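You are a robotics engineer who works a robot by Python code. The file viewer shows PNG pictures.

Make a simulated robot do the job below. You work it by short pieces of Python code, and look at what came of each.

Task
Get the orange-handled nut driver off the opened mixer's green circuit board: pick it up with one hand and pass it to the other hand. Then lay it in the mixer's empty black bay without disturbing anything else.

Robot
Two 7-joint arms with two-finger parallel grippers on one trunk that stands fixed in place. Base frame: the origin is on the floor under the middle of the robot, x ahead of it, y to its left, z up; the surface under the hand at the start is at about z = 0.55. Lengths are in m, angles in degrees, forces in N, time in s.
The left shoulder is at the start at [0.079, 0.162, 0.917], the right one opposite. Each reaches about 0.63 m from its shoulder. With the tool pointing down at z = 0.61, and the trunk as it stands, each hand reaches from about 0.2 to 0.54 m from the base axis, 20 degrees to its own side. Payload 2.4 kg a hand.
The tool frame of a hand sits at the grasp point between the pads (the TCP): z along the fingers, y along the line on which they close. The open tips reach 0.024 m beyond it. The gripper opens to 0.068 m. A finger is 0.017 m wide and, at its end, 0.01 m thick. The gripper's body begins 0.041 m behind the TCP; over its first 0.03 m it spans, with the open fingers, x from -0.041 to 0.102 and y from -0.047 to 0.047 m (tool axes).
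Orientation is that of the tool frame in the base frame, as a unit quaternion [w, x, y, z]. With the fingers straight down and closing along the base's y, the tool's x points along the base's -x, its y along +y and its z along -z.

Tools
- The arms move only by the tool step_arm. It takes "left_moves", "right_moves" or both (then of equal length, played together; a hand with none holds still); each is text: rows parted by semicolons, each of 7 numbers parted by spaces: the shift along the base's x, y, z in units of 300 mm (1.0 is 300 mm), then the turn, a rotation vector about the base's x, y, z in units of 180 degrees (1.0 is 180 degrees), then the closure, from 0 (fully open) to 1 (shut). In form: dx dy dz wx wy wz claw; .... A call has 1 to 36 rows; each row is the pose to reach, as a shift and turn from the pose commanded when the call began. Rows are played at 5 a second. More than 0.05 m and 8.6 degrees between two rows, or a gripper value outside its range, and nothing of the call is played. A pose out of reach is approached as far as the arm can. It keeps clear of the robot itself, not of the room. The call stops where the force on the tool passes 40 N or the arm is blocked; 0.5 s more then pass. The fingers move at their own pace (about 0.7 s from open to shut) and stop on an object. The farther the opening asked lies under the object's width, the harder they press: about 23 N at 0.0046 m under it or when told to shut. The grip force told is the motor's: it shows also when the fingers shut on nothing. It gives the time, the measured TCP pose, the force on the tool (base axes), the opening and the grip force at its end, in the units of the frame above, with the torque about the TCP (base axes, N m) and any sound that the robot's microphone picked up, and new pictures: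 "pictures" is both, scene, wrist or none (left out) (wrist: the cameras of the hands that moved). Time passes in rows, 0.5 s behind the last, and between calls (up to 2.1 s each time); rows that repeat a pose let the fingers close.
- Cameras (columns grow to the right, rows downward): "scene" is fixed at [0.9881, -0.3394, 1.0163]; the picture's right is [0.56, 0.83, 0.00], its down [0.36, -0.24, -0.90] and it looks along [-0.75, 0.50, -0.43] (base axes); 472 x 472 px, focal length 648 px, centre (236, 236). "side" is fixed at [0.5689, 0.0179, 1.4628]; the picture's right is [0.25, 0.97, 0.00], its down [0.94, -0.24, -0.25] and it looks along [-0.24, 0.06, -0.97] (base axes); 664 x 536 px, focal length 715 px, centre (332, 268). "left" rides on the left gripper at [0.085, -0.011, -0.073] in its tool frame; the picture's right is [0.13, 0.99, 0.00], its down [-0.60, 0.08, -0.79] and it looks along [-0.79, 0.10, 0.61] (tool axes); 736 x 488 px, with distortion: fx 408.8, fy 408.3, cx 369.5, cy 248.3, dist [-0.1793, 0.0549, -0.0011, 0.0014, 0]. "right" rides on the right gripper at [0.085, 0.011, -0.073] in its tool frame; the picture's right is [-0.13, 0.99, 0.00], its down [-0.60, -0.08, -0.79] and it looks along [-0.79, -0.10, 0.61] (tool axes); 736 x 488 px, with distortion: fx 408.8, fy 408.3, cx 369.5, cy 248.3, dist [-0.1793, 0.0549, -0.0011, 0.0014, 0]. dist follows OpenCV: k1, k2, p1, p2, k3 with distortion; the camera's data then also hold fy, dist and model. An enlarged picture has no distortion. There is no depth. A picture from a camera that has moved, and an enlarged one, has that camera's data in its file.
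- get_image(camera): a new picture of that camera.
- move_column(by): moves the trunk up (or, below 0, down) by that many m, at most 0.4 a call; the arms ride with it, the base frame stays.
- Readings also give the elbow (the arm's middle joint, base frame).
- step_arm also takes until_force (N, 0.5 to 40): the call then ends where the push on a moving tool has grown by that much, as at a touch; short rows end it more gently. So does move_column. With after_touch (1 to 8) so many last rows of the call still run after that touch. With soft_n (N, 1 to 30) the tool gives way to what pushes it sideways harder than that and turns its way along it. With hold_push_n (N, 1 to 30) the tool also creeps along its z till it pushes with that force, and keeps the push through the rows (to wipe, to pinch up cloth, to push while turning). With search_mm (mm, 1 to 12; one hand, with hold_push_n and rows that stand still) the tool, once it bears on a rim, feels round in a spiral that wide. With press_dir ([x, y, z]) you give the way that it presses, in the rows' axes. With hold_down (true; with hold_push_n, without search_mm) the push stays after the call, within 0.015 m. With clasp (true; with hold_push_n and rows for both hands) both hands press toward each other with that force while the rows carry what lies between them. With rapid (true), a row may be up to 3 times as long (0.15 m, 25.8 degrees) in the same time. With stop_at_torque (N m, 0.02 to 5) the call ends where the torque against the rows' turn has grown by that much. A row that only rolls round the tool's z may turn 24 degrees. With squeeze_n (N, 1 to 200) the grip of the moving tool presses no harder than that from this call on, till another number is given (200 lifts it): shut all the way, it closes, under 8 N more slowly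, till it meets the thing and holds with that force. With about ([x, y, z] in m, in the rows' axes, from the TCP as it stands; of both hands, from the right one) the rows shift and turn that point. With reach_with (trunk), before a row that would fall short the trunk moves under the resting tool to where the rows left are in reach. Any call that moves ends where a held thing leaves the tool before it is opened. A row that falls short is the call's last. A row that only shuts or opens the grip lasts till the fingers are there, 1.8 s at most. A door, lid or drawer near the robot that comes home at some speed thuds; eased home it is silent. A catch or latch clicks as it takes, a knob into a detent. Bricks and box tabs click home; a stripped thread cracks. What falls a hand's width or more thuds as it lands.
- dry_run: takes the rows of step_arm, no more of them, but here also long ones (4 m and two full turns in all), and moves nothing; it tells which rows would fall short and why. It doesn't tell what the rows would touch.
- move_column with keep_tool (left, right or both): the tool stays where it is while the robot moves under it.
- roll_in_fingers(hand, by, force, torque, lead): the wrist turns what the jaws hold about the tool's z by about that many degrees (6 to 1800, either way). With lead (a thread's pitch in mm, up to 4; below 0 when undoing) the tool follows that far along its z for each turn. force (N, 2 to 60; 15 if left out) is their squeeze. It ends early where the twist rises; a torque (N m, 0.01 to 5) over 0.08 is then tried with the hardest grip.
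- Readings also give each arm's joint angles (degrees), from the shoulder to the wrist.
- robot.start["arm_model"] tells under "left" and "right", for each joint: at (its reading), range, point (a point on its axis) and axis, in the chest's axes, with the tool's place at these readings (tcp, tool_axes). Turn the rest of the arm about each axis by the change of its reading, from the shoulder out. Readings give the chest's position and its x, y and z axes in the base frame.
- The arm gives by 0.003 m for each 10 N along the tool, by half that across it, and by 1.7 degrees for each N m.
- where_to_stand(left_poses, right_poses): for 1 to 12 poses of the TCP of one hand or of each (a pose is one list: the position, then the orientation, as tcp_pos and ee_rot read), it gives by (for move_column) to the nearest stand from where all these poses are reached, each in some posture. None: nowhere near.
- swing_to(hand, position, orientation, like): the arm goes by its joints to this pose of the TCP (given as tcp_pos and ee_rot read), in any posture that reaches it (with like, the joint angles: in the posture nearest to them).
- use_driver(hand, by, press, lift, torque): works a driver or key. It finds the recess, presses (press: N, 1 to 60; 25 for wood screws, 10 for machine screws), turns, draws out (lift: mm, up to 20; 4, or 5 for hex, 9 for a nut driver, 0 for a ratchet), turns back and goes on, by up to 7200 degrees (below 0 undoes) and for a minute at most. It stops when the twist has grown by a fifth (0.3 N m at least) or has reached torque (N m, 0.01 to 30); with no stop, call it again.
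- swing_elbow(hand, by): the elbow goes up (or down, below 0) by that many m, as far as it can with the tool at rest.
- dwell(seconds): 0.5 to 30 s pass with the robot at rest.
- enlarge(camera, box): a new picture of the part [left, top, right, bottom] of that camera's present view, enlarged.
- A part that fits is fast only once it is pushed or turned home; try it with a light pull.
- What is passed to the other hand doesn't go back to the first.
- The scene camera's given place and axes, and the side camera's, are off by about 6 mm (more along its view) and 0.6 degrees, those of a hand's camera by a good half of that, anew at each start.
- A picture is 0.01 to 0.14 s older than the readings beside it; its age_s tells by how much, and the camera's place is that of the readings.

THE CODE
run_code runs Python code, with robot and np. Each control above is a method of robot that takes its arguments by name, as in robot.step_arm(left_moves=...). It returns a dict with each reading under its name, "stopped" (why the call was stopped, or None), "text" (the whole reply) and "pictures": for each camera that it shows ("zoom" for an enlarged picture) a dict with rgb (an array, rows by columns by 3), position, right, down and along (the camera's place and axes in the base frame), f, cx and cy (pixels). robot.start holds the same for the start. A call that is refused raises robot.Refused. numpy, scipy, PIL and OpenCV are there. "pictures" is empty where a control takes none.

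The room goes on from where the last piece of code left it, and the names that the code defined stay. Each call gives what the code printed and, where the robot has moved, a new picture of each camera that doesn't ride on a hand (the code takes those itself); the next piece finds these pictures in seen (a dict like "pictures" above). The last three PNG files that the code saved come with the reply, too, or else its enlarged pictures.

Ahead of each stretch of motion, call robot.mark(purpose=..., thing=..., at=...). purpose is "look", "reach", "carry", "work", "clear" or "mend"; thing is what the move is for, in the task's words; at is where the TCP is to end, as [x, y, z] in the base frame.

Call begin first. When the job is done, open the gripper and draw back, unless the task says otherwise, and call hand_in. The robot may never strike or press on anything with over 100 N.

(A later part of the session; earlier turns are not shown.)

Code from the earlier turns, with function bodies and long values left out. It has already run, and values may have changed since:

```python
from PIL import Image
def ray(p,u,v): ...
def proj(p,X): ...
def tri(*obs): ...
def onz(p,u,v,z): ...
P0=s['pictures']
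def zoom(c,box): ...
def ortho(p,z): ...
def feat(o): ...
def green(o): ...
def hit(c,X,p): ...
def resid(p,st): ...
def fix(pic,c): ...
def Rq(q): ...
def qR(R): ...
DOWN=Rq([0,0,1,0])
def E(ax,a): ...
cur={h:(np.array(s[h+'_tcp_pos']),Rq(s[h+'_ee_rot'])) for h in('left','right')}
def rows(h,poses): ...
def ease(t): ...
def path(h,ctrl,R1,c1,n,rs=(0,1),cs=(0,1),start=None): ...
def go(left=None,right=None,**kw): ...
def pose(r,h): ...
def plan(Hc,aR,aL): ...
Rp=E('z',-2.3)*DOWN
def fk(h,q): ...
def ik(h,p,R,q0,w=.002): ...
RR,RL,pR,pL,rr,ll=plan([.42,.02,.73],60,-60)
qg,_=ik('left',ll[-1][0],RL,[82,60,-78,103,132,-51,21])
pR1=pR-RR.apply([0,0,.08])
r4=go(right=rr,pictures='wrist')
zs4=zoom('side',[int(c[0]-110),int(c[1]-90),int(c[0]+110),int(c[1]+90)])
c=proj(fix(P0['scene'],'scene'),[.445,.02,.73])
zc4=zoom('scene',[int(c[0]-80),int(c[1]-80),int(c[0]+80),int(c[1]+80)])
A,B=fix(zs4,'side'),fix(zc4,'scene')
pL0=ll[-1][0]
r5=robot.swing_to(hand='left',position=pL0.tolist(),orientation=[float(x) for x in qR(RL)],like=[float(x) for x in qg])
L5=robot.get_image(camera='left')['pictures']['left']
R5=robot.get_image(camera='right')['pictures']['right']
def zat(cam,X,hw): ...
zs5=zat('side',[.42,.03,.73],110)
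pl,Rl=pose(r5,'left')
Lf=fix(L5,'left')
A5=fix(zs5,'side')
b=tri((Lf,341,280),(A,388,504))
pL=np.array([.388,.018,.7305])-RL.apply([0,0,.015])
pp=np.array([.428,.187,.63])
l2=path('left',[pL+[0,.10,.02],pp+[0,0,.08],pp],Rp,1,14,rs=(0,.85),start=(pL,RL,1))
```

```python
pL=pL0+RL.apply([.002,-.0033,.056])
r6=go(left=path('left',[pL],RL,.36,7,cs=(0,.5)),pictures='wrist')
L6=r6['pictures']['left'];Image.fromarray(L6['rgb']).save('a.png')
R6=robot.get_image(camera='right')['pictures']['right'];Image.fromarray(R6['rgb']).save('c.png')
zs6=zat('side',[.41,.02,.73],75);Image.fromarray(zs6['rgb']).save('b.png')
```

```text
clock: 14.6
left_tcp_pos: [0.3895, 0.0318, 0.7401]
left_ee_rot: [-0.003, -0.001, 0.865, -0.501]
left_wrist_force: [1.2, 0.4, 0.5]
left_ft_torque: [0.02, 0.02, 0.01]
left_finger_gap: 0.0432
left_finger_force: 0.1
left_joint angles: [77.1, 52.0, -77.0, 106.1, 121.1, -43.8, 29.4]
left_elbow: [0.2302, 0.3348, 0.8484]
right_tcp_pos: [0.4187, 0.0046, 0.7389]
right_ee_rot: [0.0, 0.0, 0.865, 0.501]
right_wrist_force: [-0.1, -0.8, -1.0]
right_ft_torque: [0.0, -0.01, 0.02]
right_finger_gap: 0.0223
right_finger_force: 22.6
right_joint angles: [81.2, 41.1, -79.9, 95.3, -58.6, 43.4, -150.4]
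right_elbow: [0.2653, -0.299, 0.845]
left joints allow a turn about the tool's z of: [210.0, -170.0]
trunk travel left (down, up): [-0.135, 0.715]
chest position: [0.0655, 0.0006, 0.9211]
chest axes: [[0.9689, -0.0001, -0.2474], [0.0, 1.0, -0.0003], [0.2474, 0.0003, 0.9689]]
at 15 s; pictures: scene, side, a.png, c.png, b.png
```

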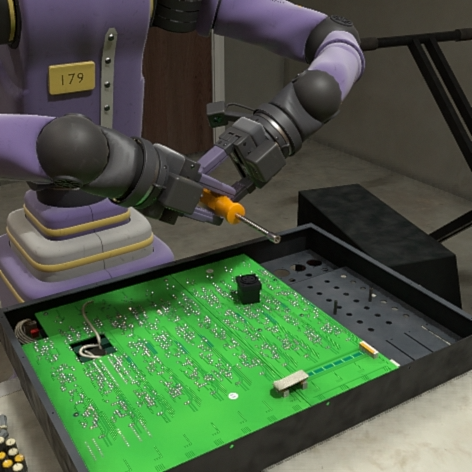

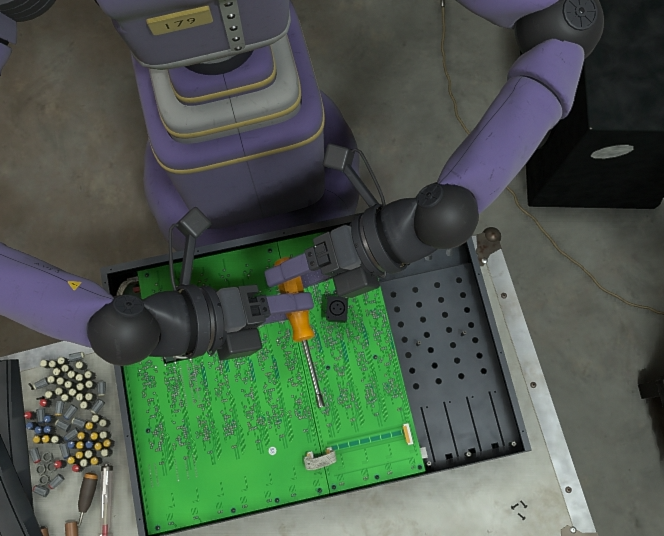

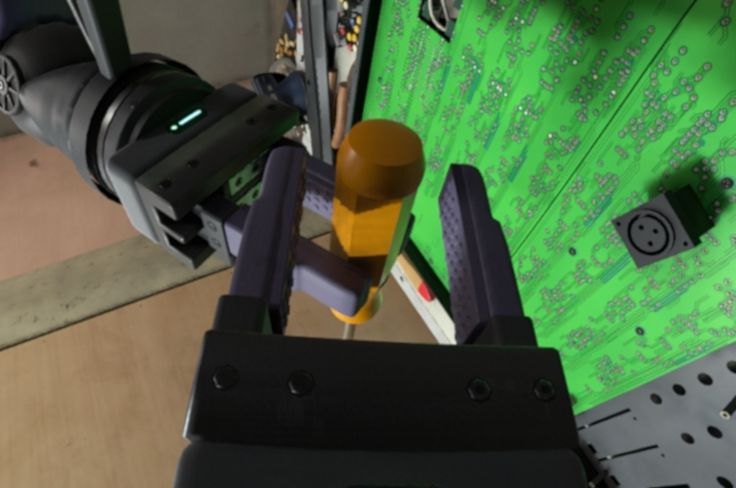

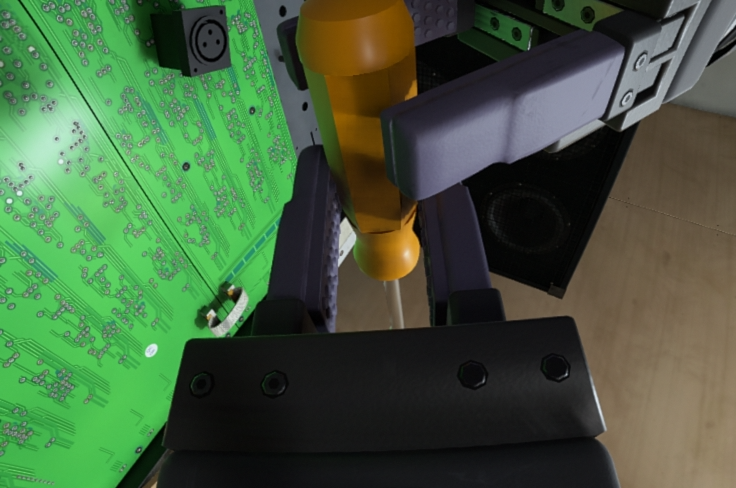

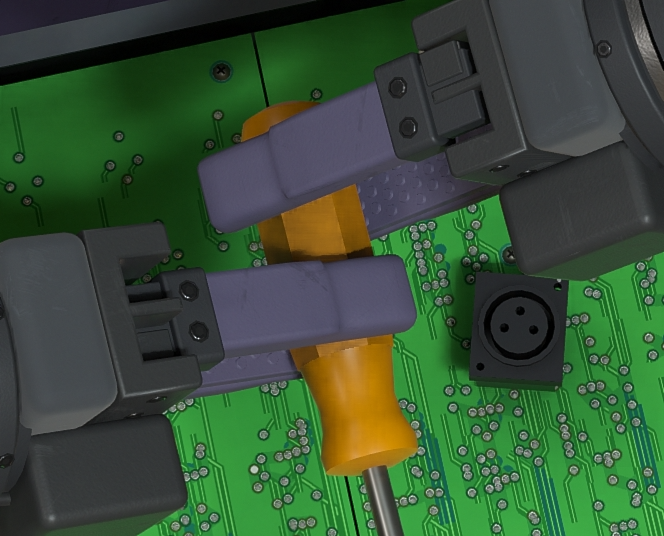

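```python
pl,Rl=pose(r6,'left');o,d=ray(fix(L6,'left'),385,144);X=o+d*(.3682-o[0])/d[0];print(X,Rl.inv().apply(X-pl))
pL=pL+RL.apply([0,.0008,.0005])
r7=go(left=[(pL,RL,1.)],pictures='wrist')
L7=r7['pictures']['left'];Image.fromarray(L7['rgb']).save('a.png')
Image.fromarray(robot.get_image(camera='right')['pictures']['right']['rgb']).save('c.png')
```

```text
[0.3682 0.0215 0.7317] [0.0212 0.0022 0.0132]
clock: 15.6
left_tcp_pos: [0.3893, 0.0319, 0.7398]
left_ee_rot: [0.0, 0.0, 0.867, -0.499]
left_wrist_force: [0.4, 0.0, 1.5]
left_ft_torque: [-0.09, -0.01, -0.01]
left_finger_gap: 0.0237
left_finger_force: 22.2
left_joint angles: [77.3, 52.0, -77.2, 106.3, 120.6, -43.7, 29.8]
left_elbow: [0.2317, 0.3344, 0.8497]
right_tcp_pos: [0.4186, 0.0047, 0.7385]
right_ee_rot: [0.0, 0.0, 0.865, 0.501]
right_wrist_force: [-0.2, -0.7, -1.1]
right_ft_torque: [0.07, 0.0, 0.06]
right_finger_gap: 0.0223
right_finger_force: 23.0
right_joint angles: [81.1, 41.1, -79.9, 95.3, -58.6, 43.4, -150.4]
right_elbow: [0.2642, -0.3012, 0.8446]
left joints allow a turn about the tool's z of: [210.0, -170.0]
trunk travel left (down, up): [-0.135, 0.715]
chest position: [0.0655, 0.0006, 0.9211]
chest axes: [[0.9689, -0.0001, -0.2474], [0.0, 1.0, -0.0003], [0.2474, 0.0003, 0.9689]]
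at 16 s; pictures: scene, side, a.png, c.png
```

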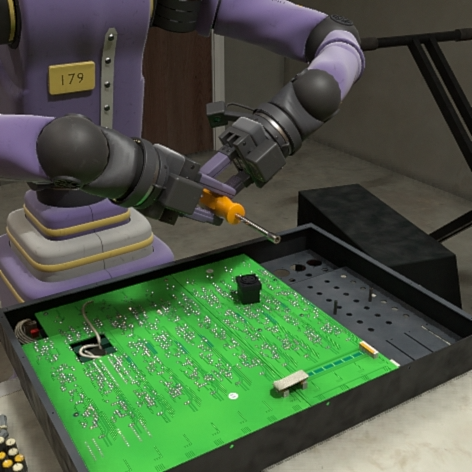

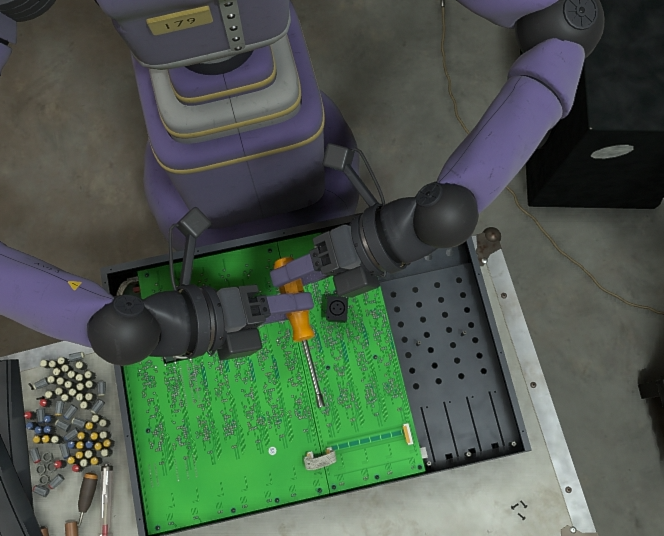

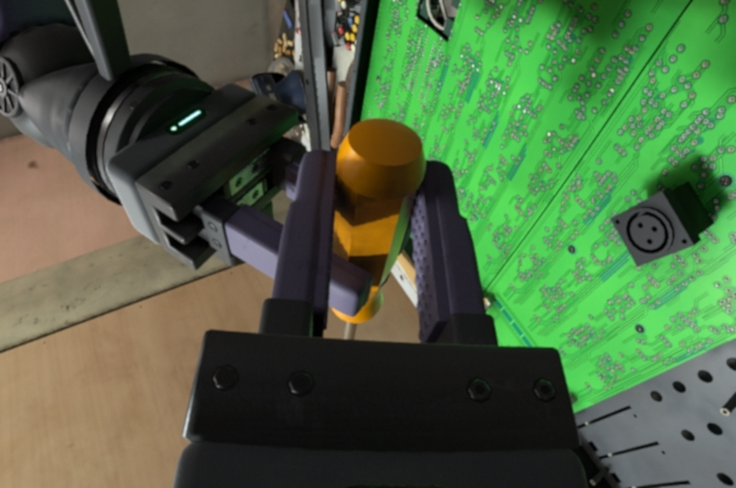

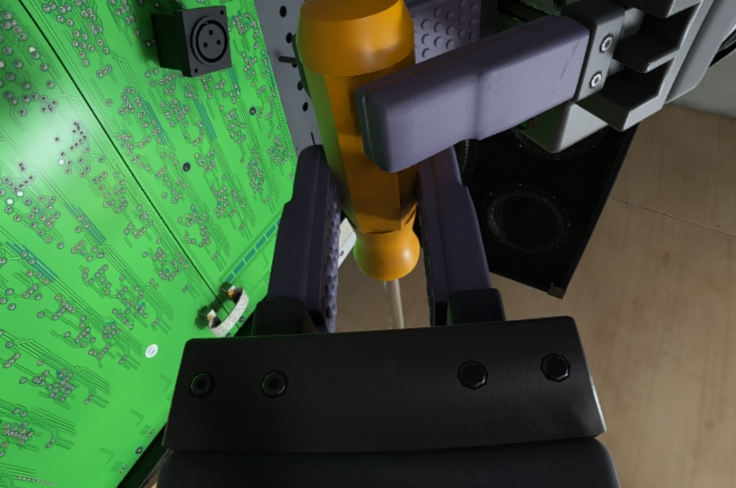

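```python
pRend=np.array([.38,-.14,.80])
robot.mark(purpose='clear',thing='orange-handled nut driver',at=pRend.tolist())
r8=go(right=[(pR,RR,.36)])
L8=robot.get_image(camera='left')['pictures']['left'];Image.fromarray(L8['rgb']).save('a.png')
zc8=zat('scene',[.445,.02,.73],80);Image.fromarray(zc8['rgb']).resize((944,944),Image.LANCZOS).save('b.png')
```

```text
clock: 16.4
left_tcp_pos: [0.3881, 0.0311, 0.7385]
left_ee_rot: [-0.001, 0.0, 0.867, -0.499]
left_wrist_force: [0.0, 0.6, -0.5]
left_mean force: [0.19, 0.1, 0.19]
left_ft_torque: [0.02, 0.04, 0.02]
left_finger_gap: 0.0237
left_finger_force: 22.5
left_joint angles: [77.3, 52.0, -77.3, 106.4, 120.5, -43.7, 29.9]
left_elbow: [0.2317, 0.3344, 0.8497]
right_tcp_pos: [0.4186, 0.0045, 0.7387]
right_ee_rot: [0.0, 0.0, 0.865, 0.501]
right_wrist_force: [-0.4, -0.1, 0.0]
right_mean force: [0.12, -0.01, -0.37]
right_ft_torque: [-0.01, -0.01, 0.0]
right_finger_gap: 0.0434
right_finger_force: 0.1
right_joint angles: [81.2, 41.1, -79.9, 95.3, -58.6, 43.5, -150.4]
right_elbow: [0.2642, -0.3012, 0.8446]
right joints allow a turn about the tool's z of: [360.0, -20.0]
trunk travel left (down, up): [-0.135, 0.715]
chest position: [0.0655, 0.0006, 0.9211]
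chest axes: [[0.9689, -0.0001, -0.2474], [0.0, 1.0, -0.0003], [0.2474, 0.0003, 0.9689]]
at 16 s; pictures: scene, side, a.png, b.png
```

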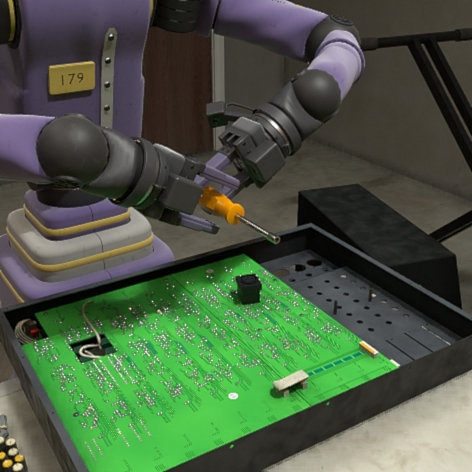

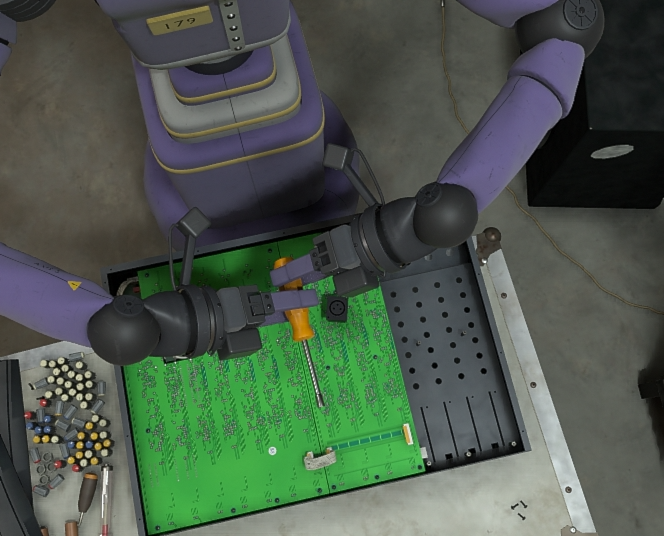

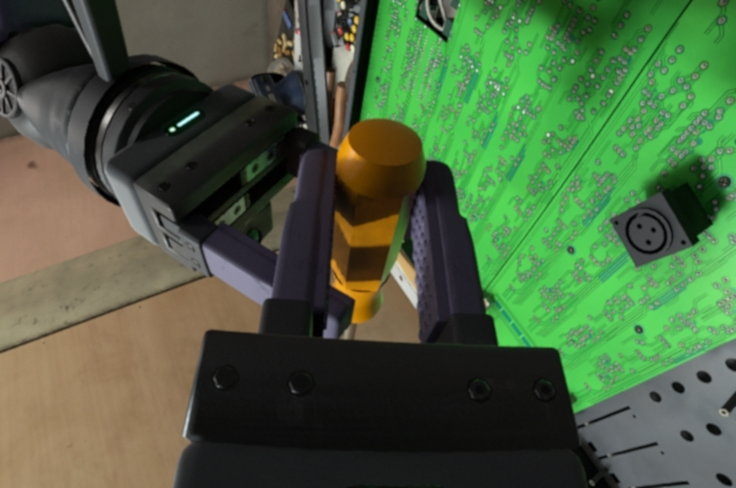

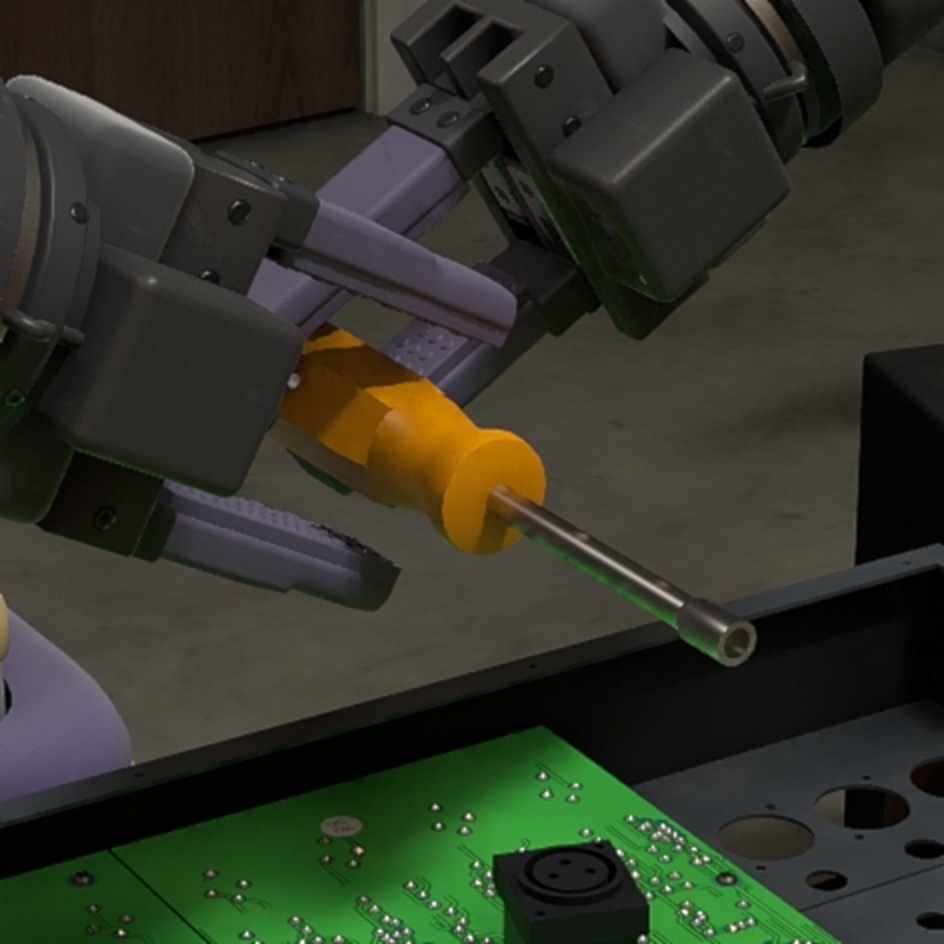

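```python
pp=np.array([.430,.1845,.625])
Rend=E('x',30)*DOWN;pRend=np.array([.40,-.12,.80])
rr2=path('right',[pR-RR.apply([0,0,.08]),pRend],Rend,0,10,rs=(.35,1),cs=(.4,.9));rr2+= [rr2[-1]]*9
l2=[(pL,RL,1.)]*3+path('left',[pL+[.01,.09,.01],pp+[0,0,.09],pp],Rp,1,16,rs=(0,.8))
d=robot.dry_run(left_moves=rows('left',l2+[(pp-[0,0,.04],Rp,1)]),right_moves=rows('right',rr2+[rr2[-1]]))['text'];print(d)
if d.startswith('every'):
    robot.mark(purpose='carry',thing="orange-handled nut driver to the mixer's empty black bay",at=[.430,.1845,.593])
    r9=go(left=l2,right=rr2,pictures='wrist')
    L9=r9['pictures']['left'];Image.fromarray(L9['rgb']).save('a.png')
    zs9=zat('side',[.49,.185,.60],110);Image.fromarray(zs9['rgb']).save('b.png')
    zc9=zoom('scene',[270,190,450,370]);Image.fromarray(zc9['rgb']).resize((944,944),Image.LANCZOS).save('c.png')
```

```text
every row is in reach
clock: 21.2
left_tcp_pos: [0.4296, 0.1846, 0.6258]
left_ee_rot: [-0.002, 0.018, 1.0, -0.001]
left_wrist_force: [-0.2, -0.8, 0.1]
left_ft_torque: [0.02, 0.04, 0.02]
left_finger_gap: 0.0237
left_finger_force: 23.1
left_joint angles: [90.5, 44.8, -99.5, 87.4, 80.8, -70.6, 42.8]
left_elbow: [0.2602, 0.3098, 0.8718]
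right_tcp_pos: [0.3977, -0.1207, 0.8008]
right_ee_rot: [-0.001, 0.001, 0.965, 0.262]
right_wrist_force: [0.0, 0.8, -0.7]
right_ft_torque: [-0.01, 0.01, 0.03]
right_finger_gap: 0.068
right_finger_force: 0.0
right_joint angles: [103.3, 57.8, -82.4, 106.4, -68.2, 74.0, -133.0]
right_elbow: [0.2277, -0.3499, 0.9181]
left joints allow a turn about the tool's z of: [210.0, -130.0]
right joints allow a turn about the tool's z of: [330.0, -40.0]
trunk travel left (down, up): [-0.135, 0.715]
chest position: [0.0654, 0.0001, 0.9234]
chest axes: [[0.9691, 0.0, -0.2468], [0.0, 1.0, 0.0001], [0.2468, -0.0001, 0.9691]]
at 21 s; pictures: scene, side, a.png, b.png, c.png
```

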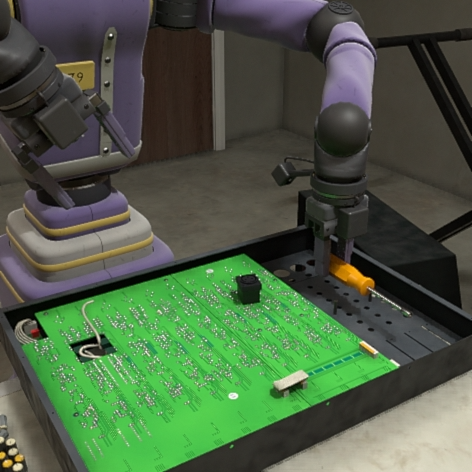

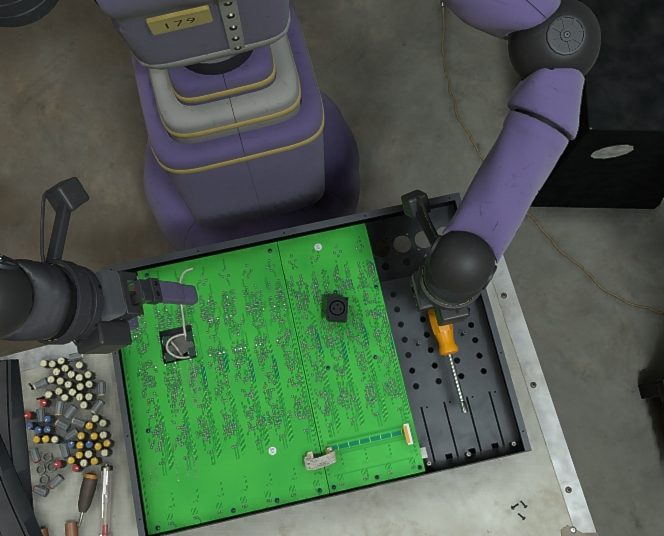

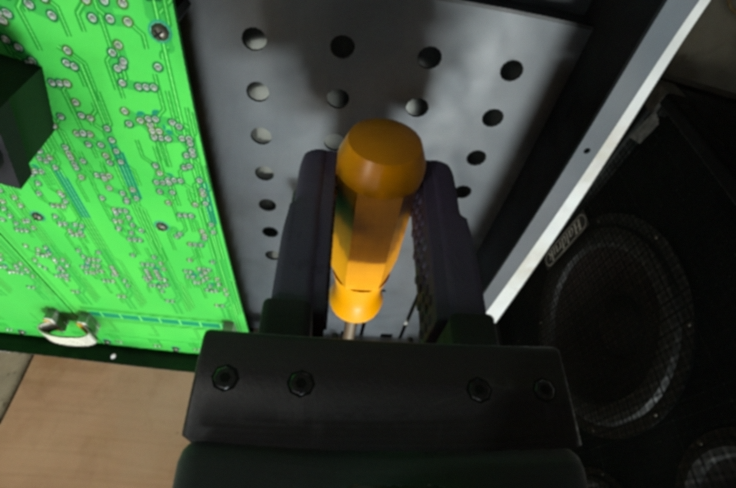

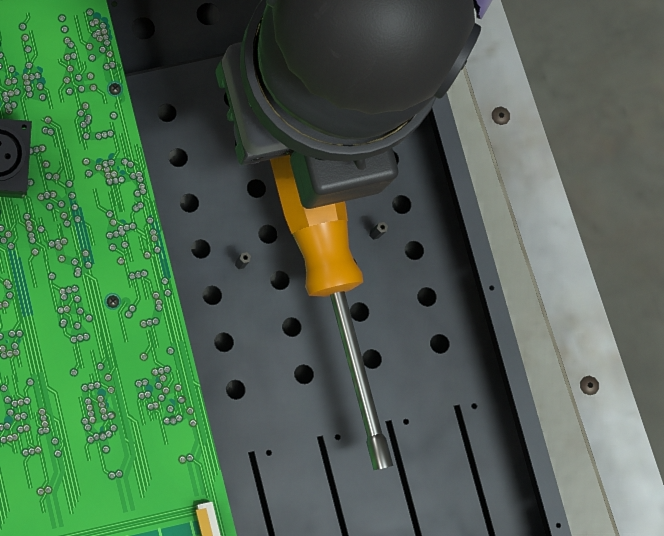

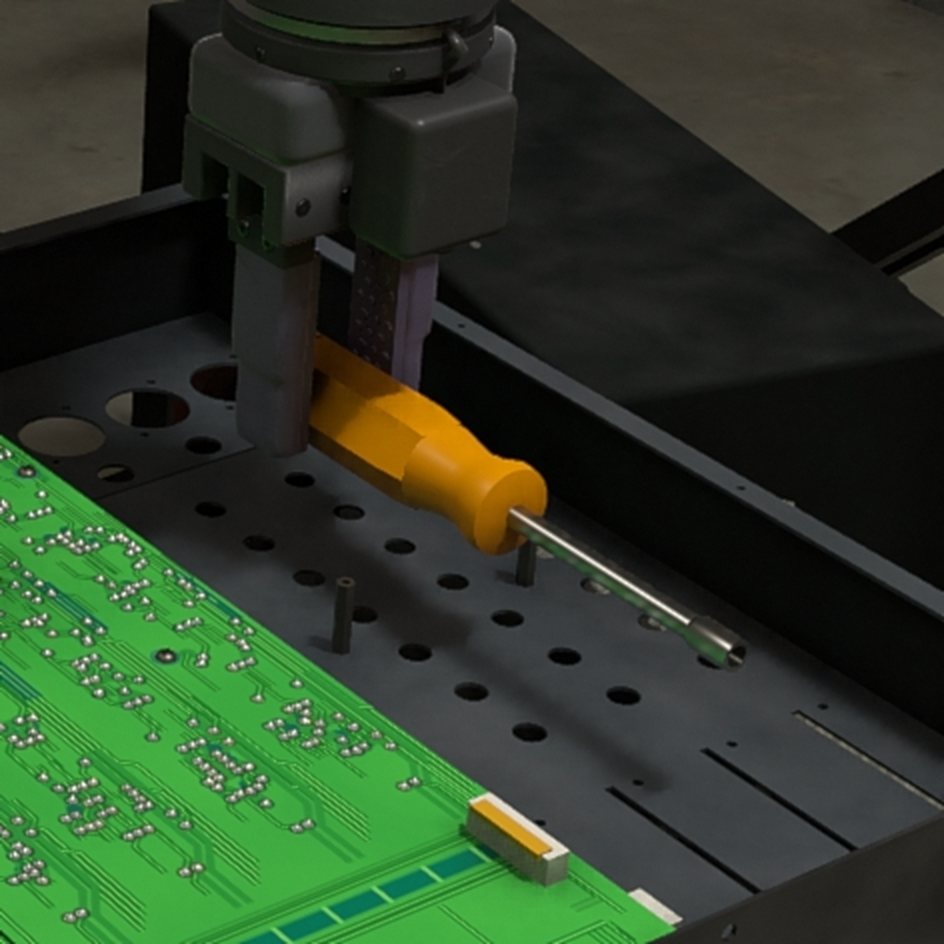

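```python
A,B=fix(zs9,'side'),fix(zc9,'scene')
tip=tri((A,383,467),(B,736/2,655/2));ent=tri((A,337,290),(B,516/2,517/2));print(tip,ent)
dy=float(np.clip(.1817-ent[0][1],-.006,.006))
pd=np.array([.430,.1845+dy,.588])
robot.mark(purpose='carry',thing="orange-handled nut driver to the mixer's empty black bay",at=[.430,float(pd[1]),.593])
zs_=[.621,.616,.611,.606,.602,.599,.597,.5955,.594,.5925,.591,.5895,.588]
r10=go(left=[(np.array([.430,.1845+dy*min(1,(i+1)/3),z]),Rp,1.) for i,z in enumerate(zs_)],until_force=3,pictures='wrist')
Image.fromarray(r10['pictures']['left']['rgb']).save('a.png')
zc10=zoom('scene',[280,220,430,370]);Image.fromarray(zc10['rgb']).resize((944,944),Image.LANCZOS).save('c.png')
```

```text
(array([0.5704, 0.1799, 0.6072]), [0.0002, 0.0002]) (array([0.4994, 0.1832, 0.6064]), [0.0004, 0.0004])
clock: 23.6
left_tcp_pos: [0.4306, 0.1839, 0.5975]
left_ee_rot: [-0.001, 0.018, 1.0, -0.001]
left_wrist_force: [0.0, 0.1, -0.4]
left_ft_torque: [-0.03, -0.03, 0.02]
left_finger_gap: 0.0237
left_finger_force: 23.1
left_joint angles: [86.6, 42.4, -99.9, 83.0, 79.0, -67.0, 41.9]
left_elbow: [0.2643, 0.3059, 0.8543]
right_tcp_pos: [0.3976, -0.1207, 0.8007]
right_ee_rot: [-0.001, 0.001, 0.965, 0.262]
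right_wrist_force: [-0.2, 0.4, 0.1]
right_ft_torque: [0.0, 0.02, -0.01]
right_finger_gap: 0.068
right_finger_force: 0.1
right_joint angles: [103.2, 57.8, -82.4, 106.3, -68.2, 74.0, -133.0]
right_elbow: [0.2277, -0.3499, 0.9181]
left joints allow a turn about the tool's z of: [210.0, -130.0]
trunk travel left (down, up): [-0.136, 0.714]
chest position: [0.0653, 0.0001, 0.9234]
chest axes: [[0.9691, 0.0, -0.2467], [0.0, 1.0, 0.0001], [0.2467, -0.0001, 0.9691]]
stopped in row 9 (left hand): the force on the tool changed by as much as was asked; the commanded pose now lies on the row's line, as far along as the tool got
at 24 s; pictures: scene, side, a.png, c.png
```

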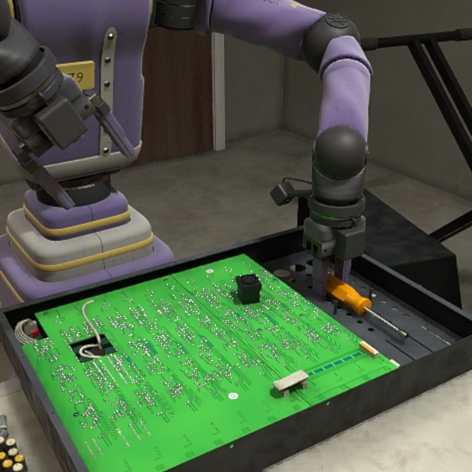

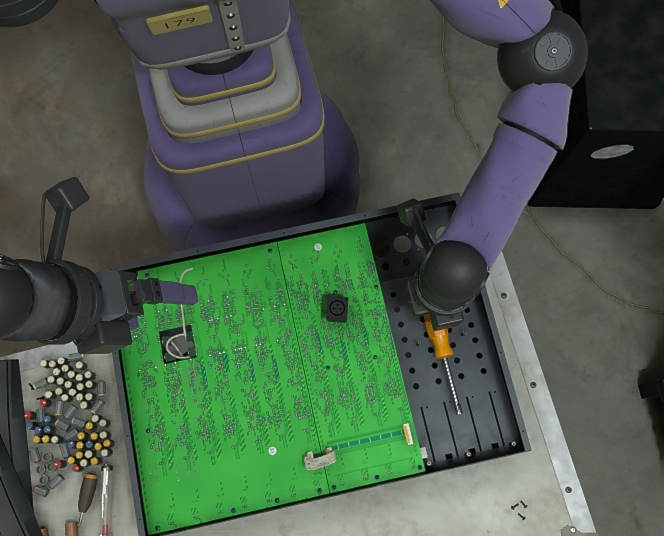

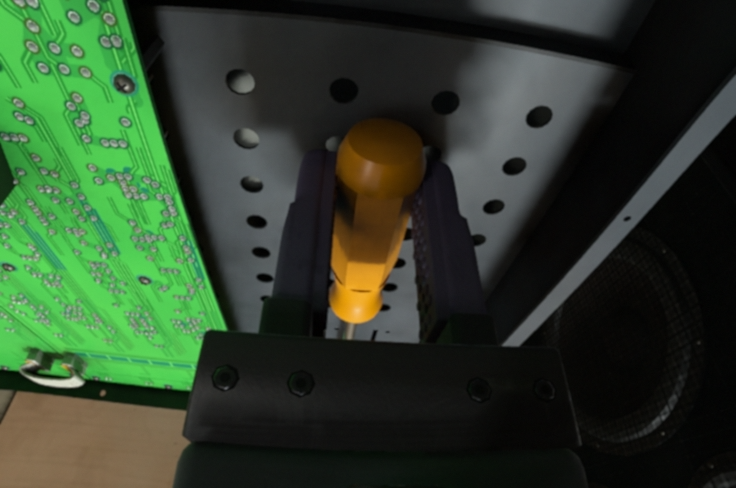

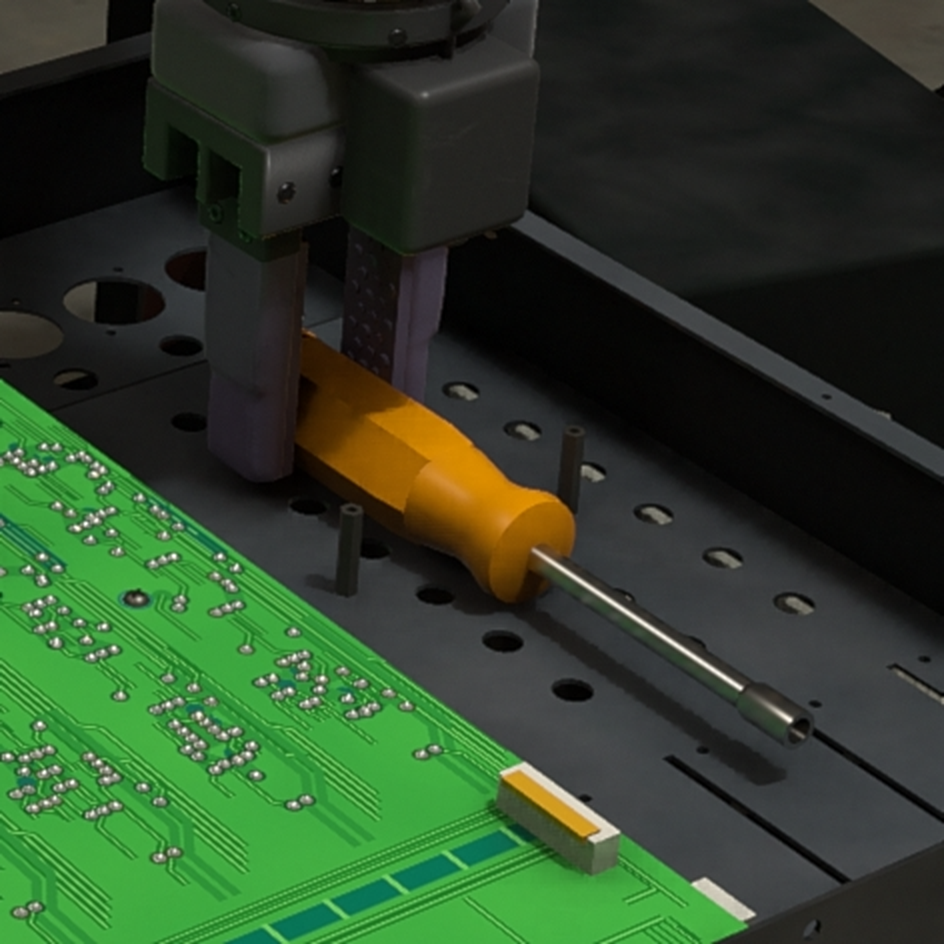

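```python
p0,Rc=cur['left'];pe=np.array([.39,.20,.75])
robot.mark(purpose='clear',thing='orange-handled nut driver',at=pe.tolist())
up=[(p0,Rc,.36)]+path('left',[p0+[0,0,.06],p0+[0,0,.12],pe],Rc,0,11,cs=(.4,.9),start=(p0,Rc,.36))
r11=go(left=up,pictures='wrist')
Image.fromarray(r11['pictures']['left']['rgb']).save('a.png')
zs11=zat('side',[.49,.185,.58],110);Image.fromarray(zs11['rgb']).save('b.png')
zc11=zoom('scene',[280,220,430,370]);Image.fromarray(zc11['rgb']).resize((944,944),Image.LANCZOS).save('c.png')
```

```text
clock: 26.6
left_tcp_pos: [0.3886, 0.1977, 0.7482]
left_ee_rot: [0.001, 0.018, 1.0, 0.0]
left_wrist_force: [0.1, 0.0, 0.3]
left_ft_torque: [0.02, 0.0, 0.0]
left_finger_gap: 0.0675
left_finger_force: 0.0
left_joint angles: [105.4, 58.8, -92.3, 109.9, 90.1, -88.5, 49.0]
left_elbow: [0.2229, 0.3516, 0.9248]
right_tcp_pos: [0.3976, -0.1205, 0.8008]
right_ee_rot: [-0.001, 0.001, 0.965, 0.262]
right_wrist_force: [-0.4, -0.1, 0.2]
right_ft_torque: [-0.01, 0.01, 0.02]
right_finger_gap: 0.068
right_finger_force: 0.0
right_joint angles: [103.1, 57.8, -82.4, 106.2, -68.2, 73.9, -133.1]
right_elbow: [0.2277, -0.3499, 0.9181]
left joints allow a turn about the tool's z of: [220.0, -120.0]
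trunk travel left (down, up): [-0.136, 0.714]
chest position: [0.0643, -0.0003, 0.9231]
chest axes: [[0.9693, 0.0, -0.2458], [0.0, 1.0, -0.0001], [0.2458, 0.0001, 0.9693]]
at 27 s; pictures: scene, side, a.png, b.png, c.png
```

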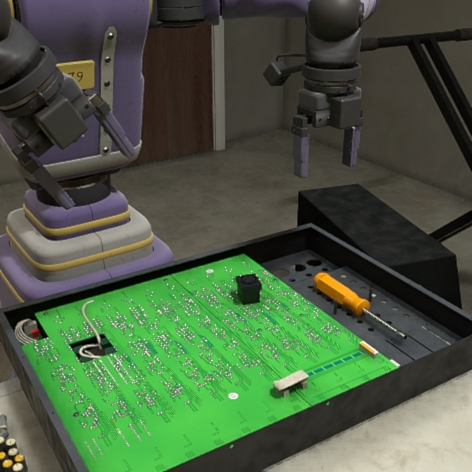

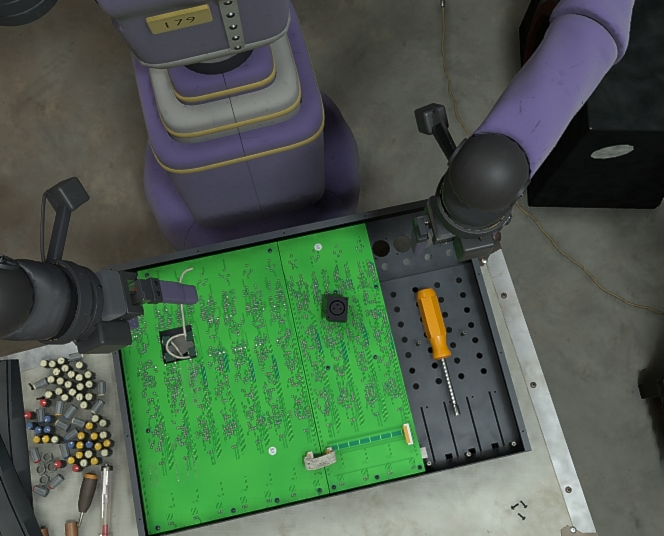

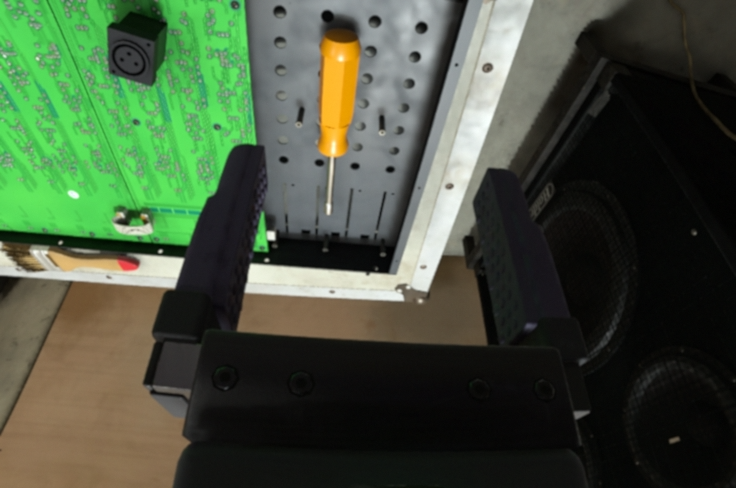

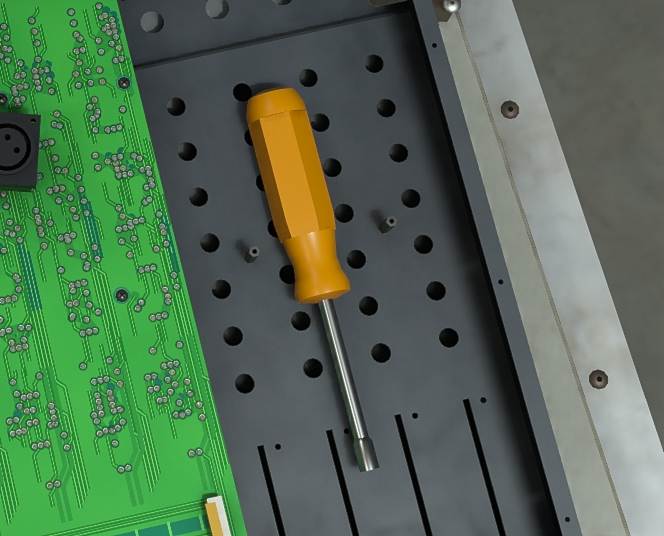

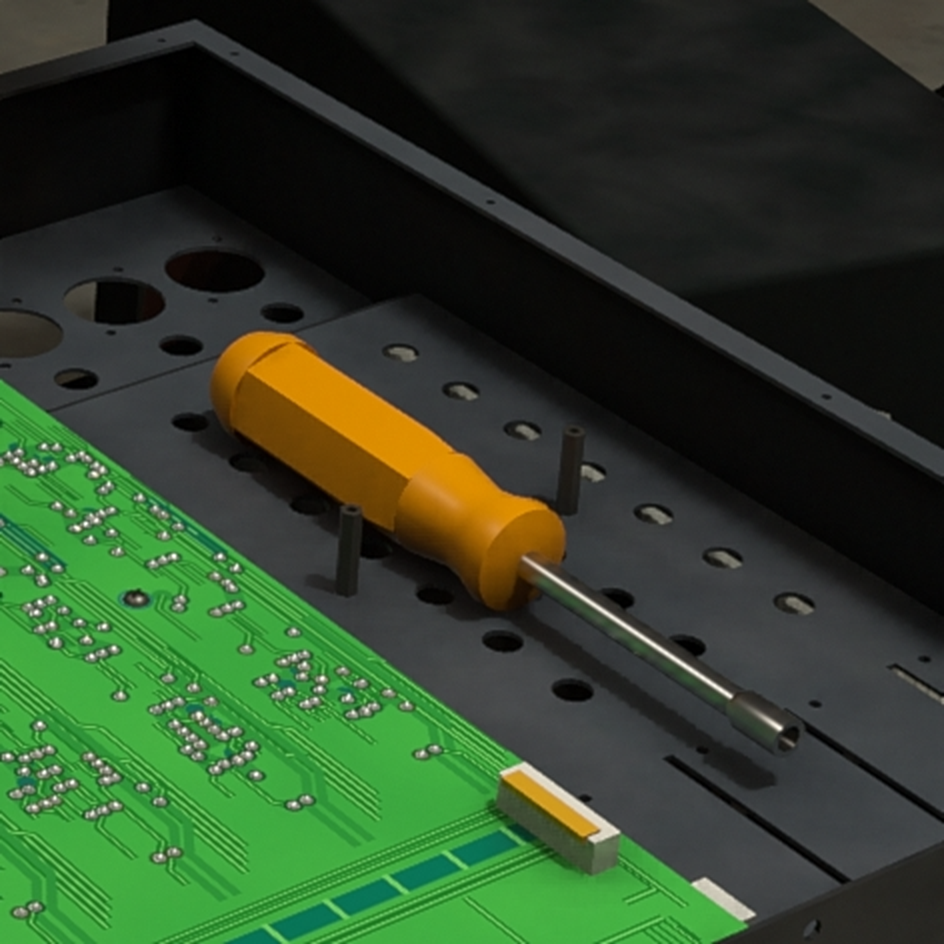

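Request:
hand_in()

```text
Handed in.
```

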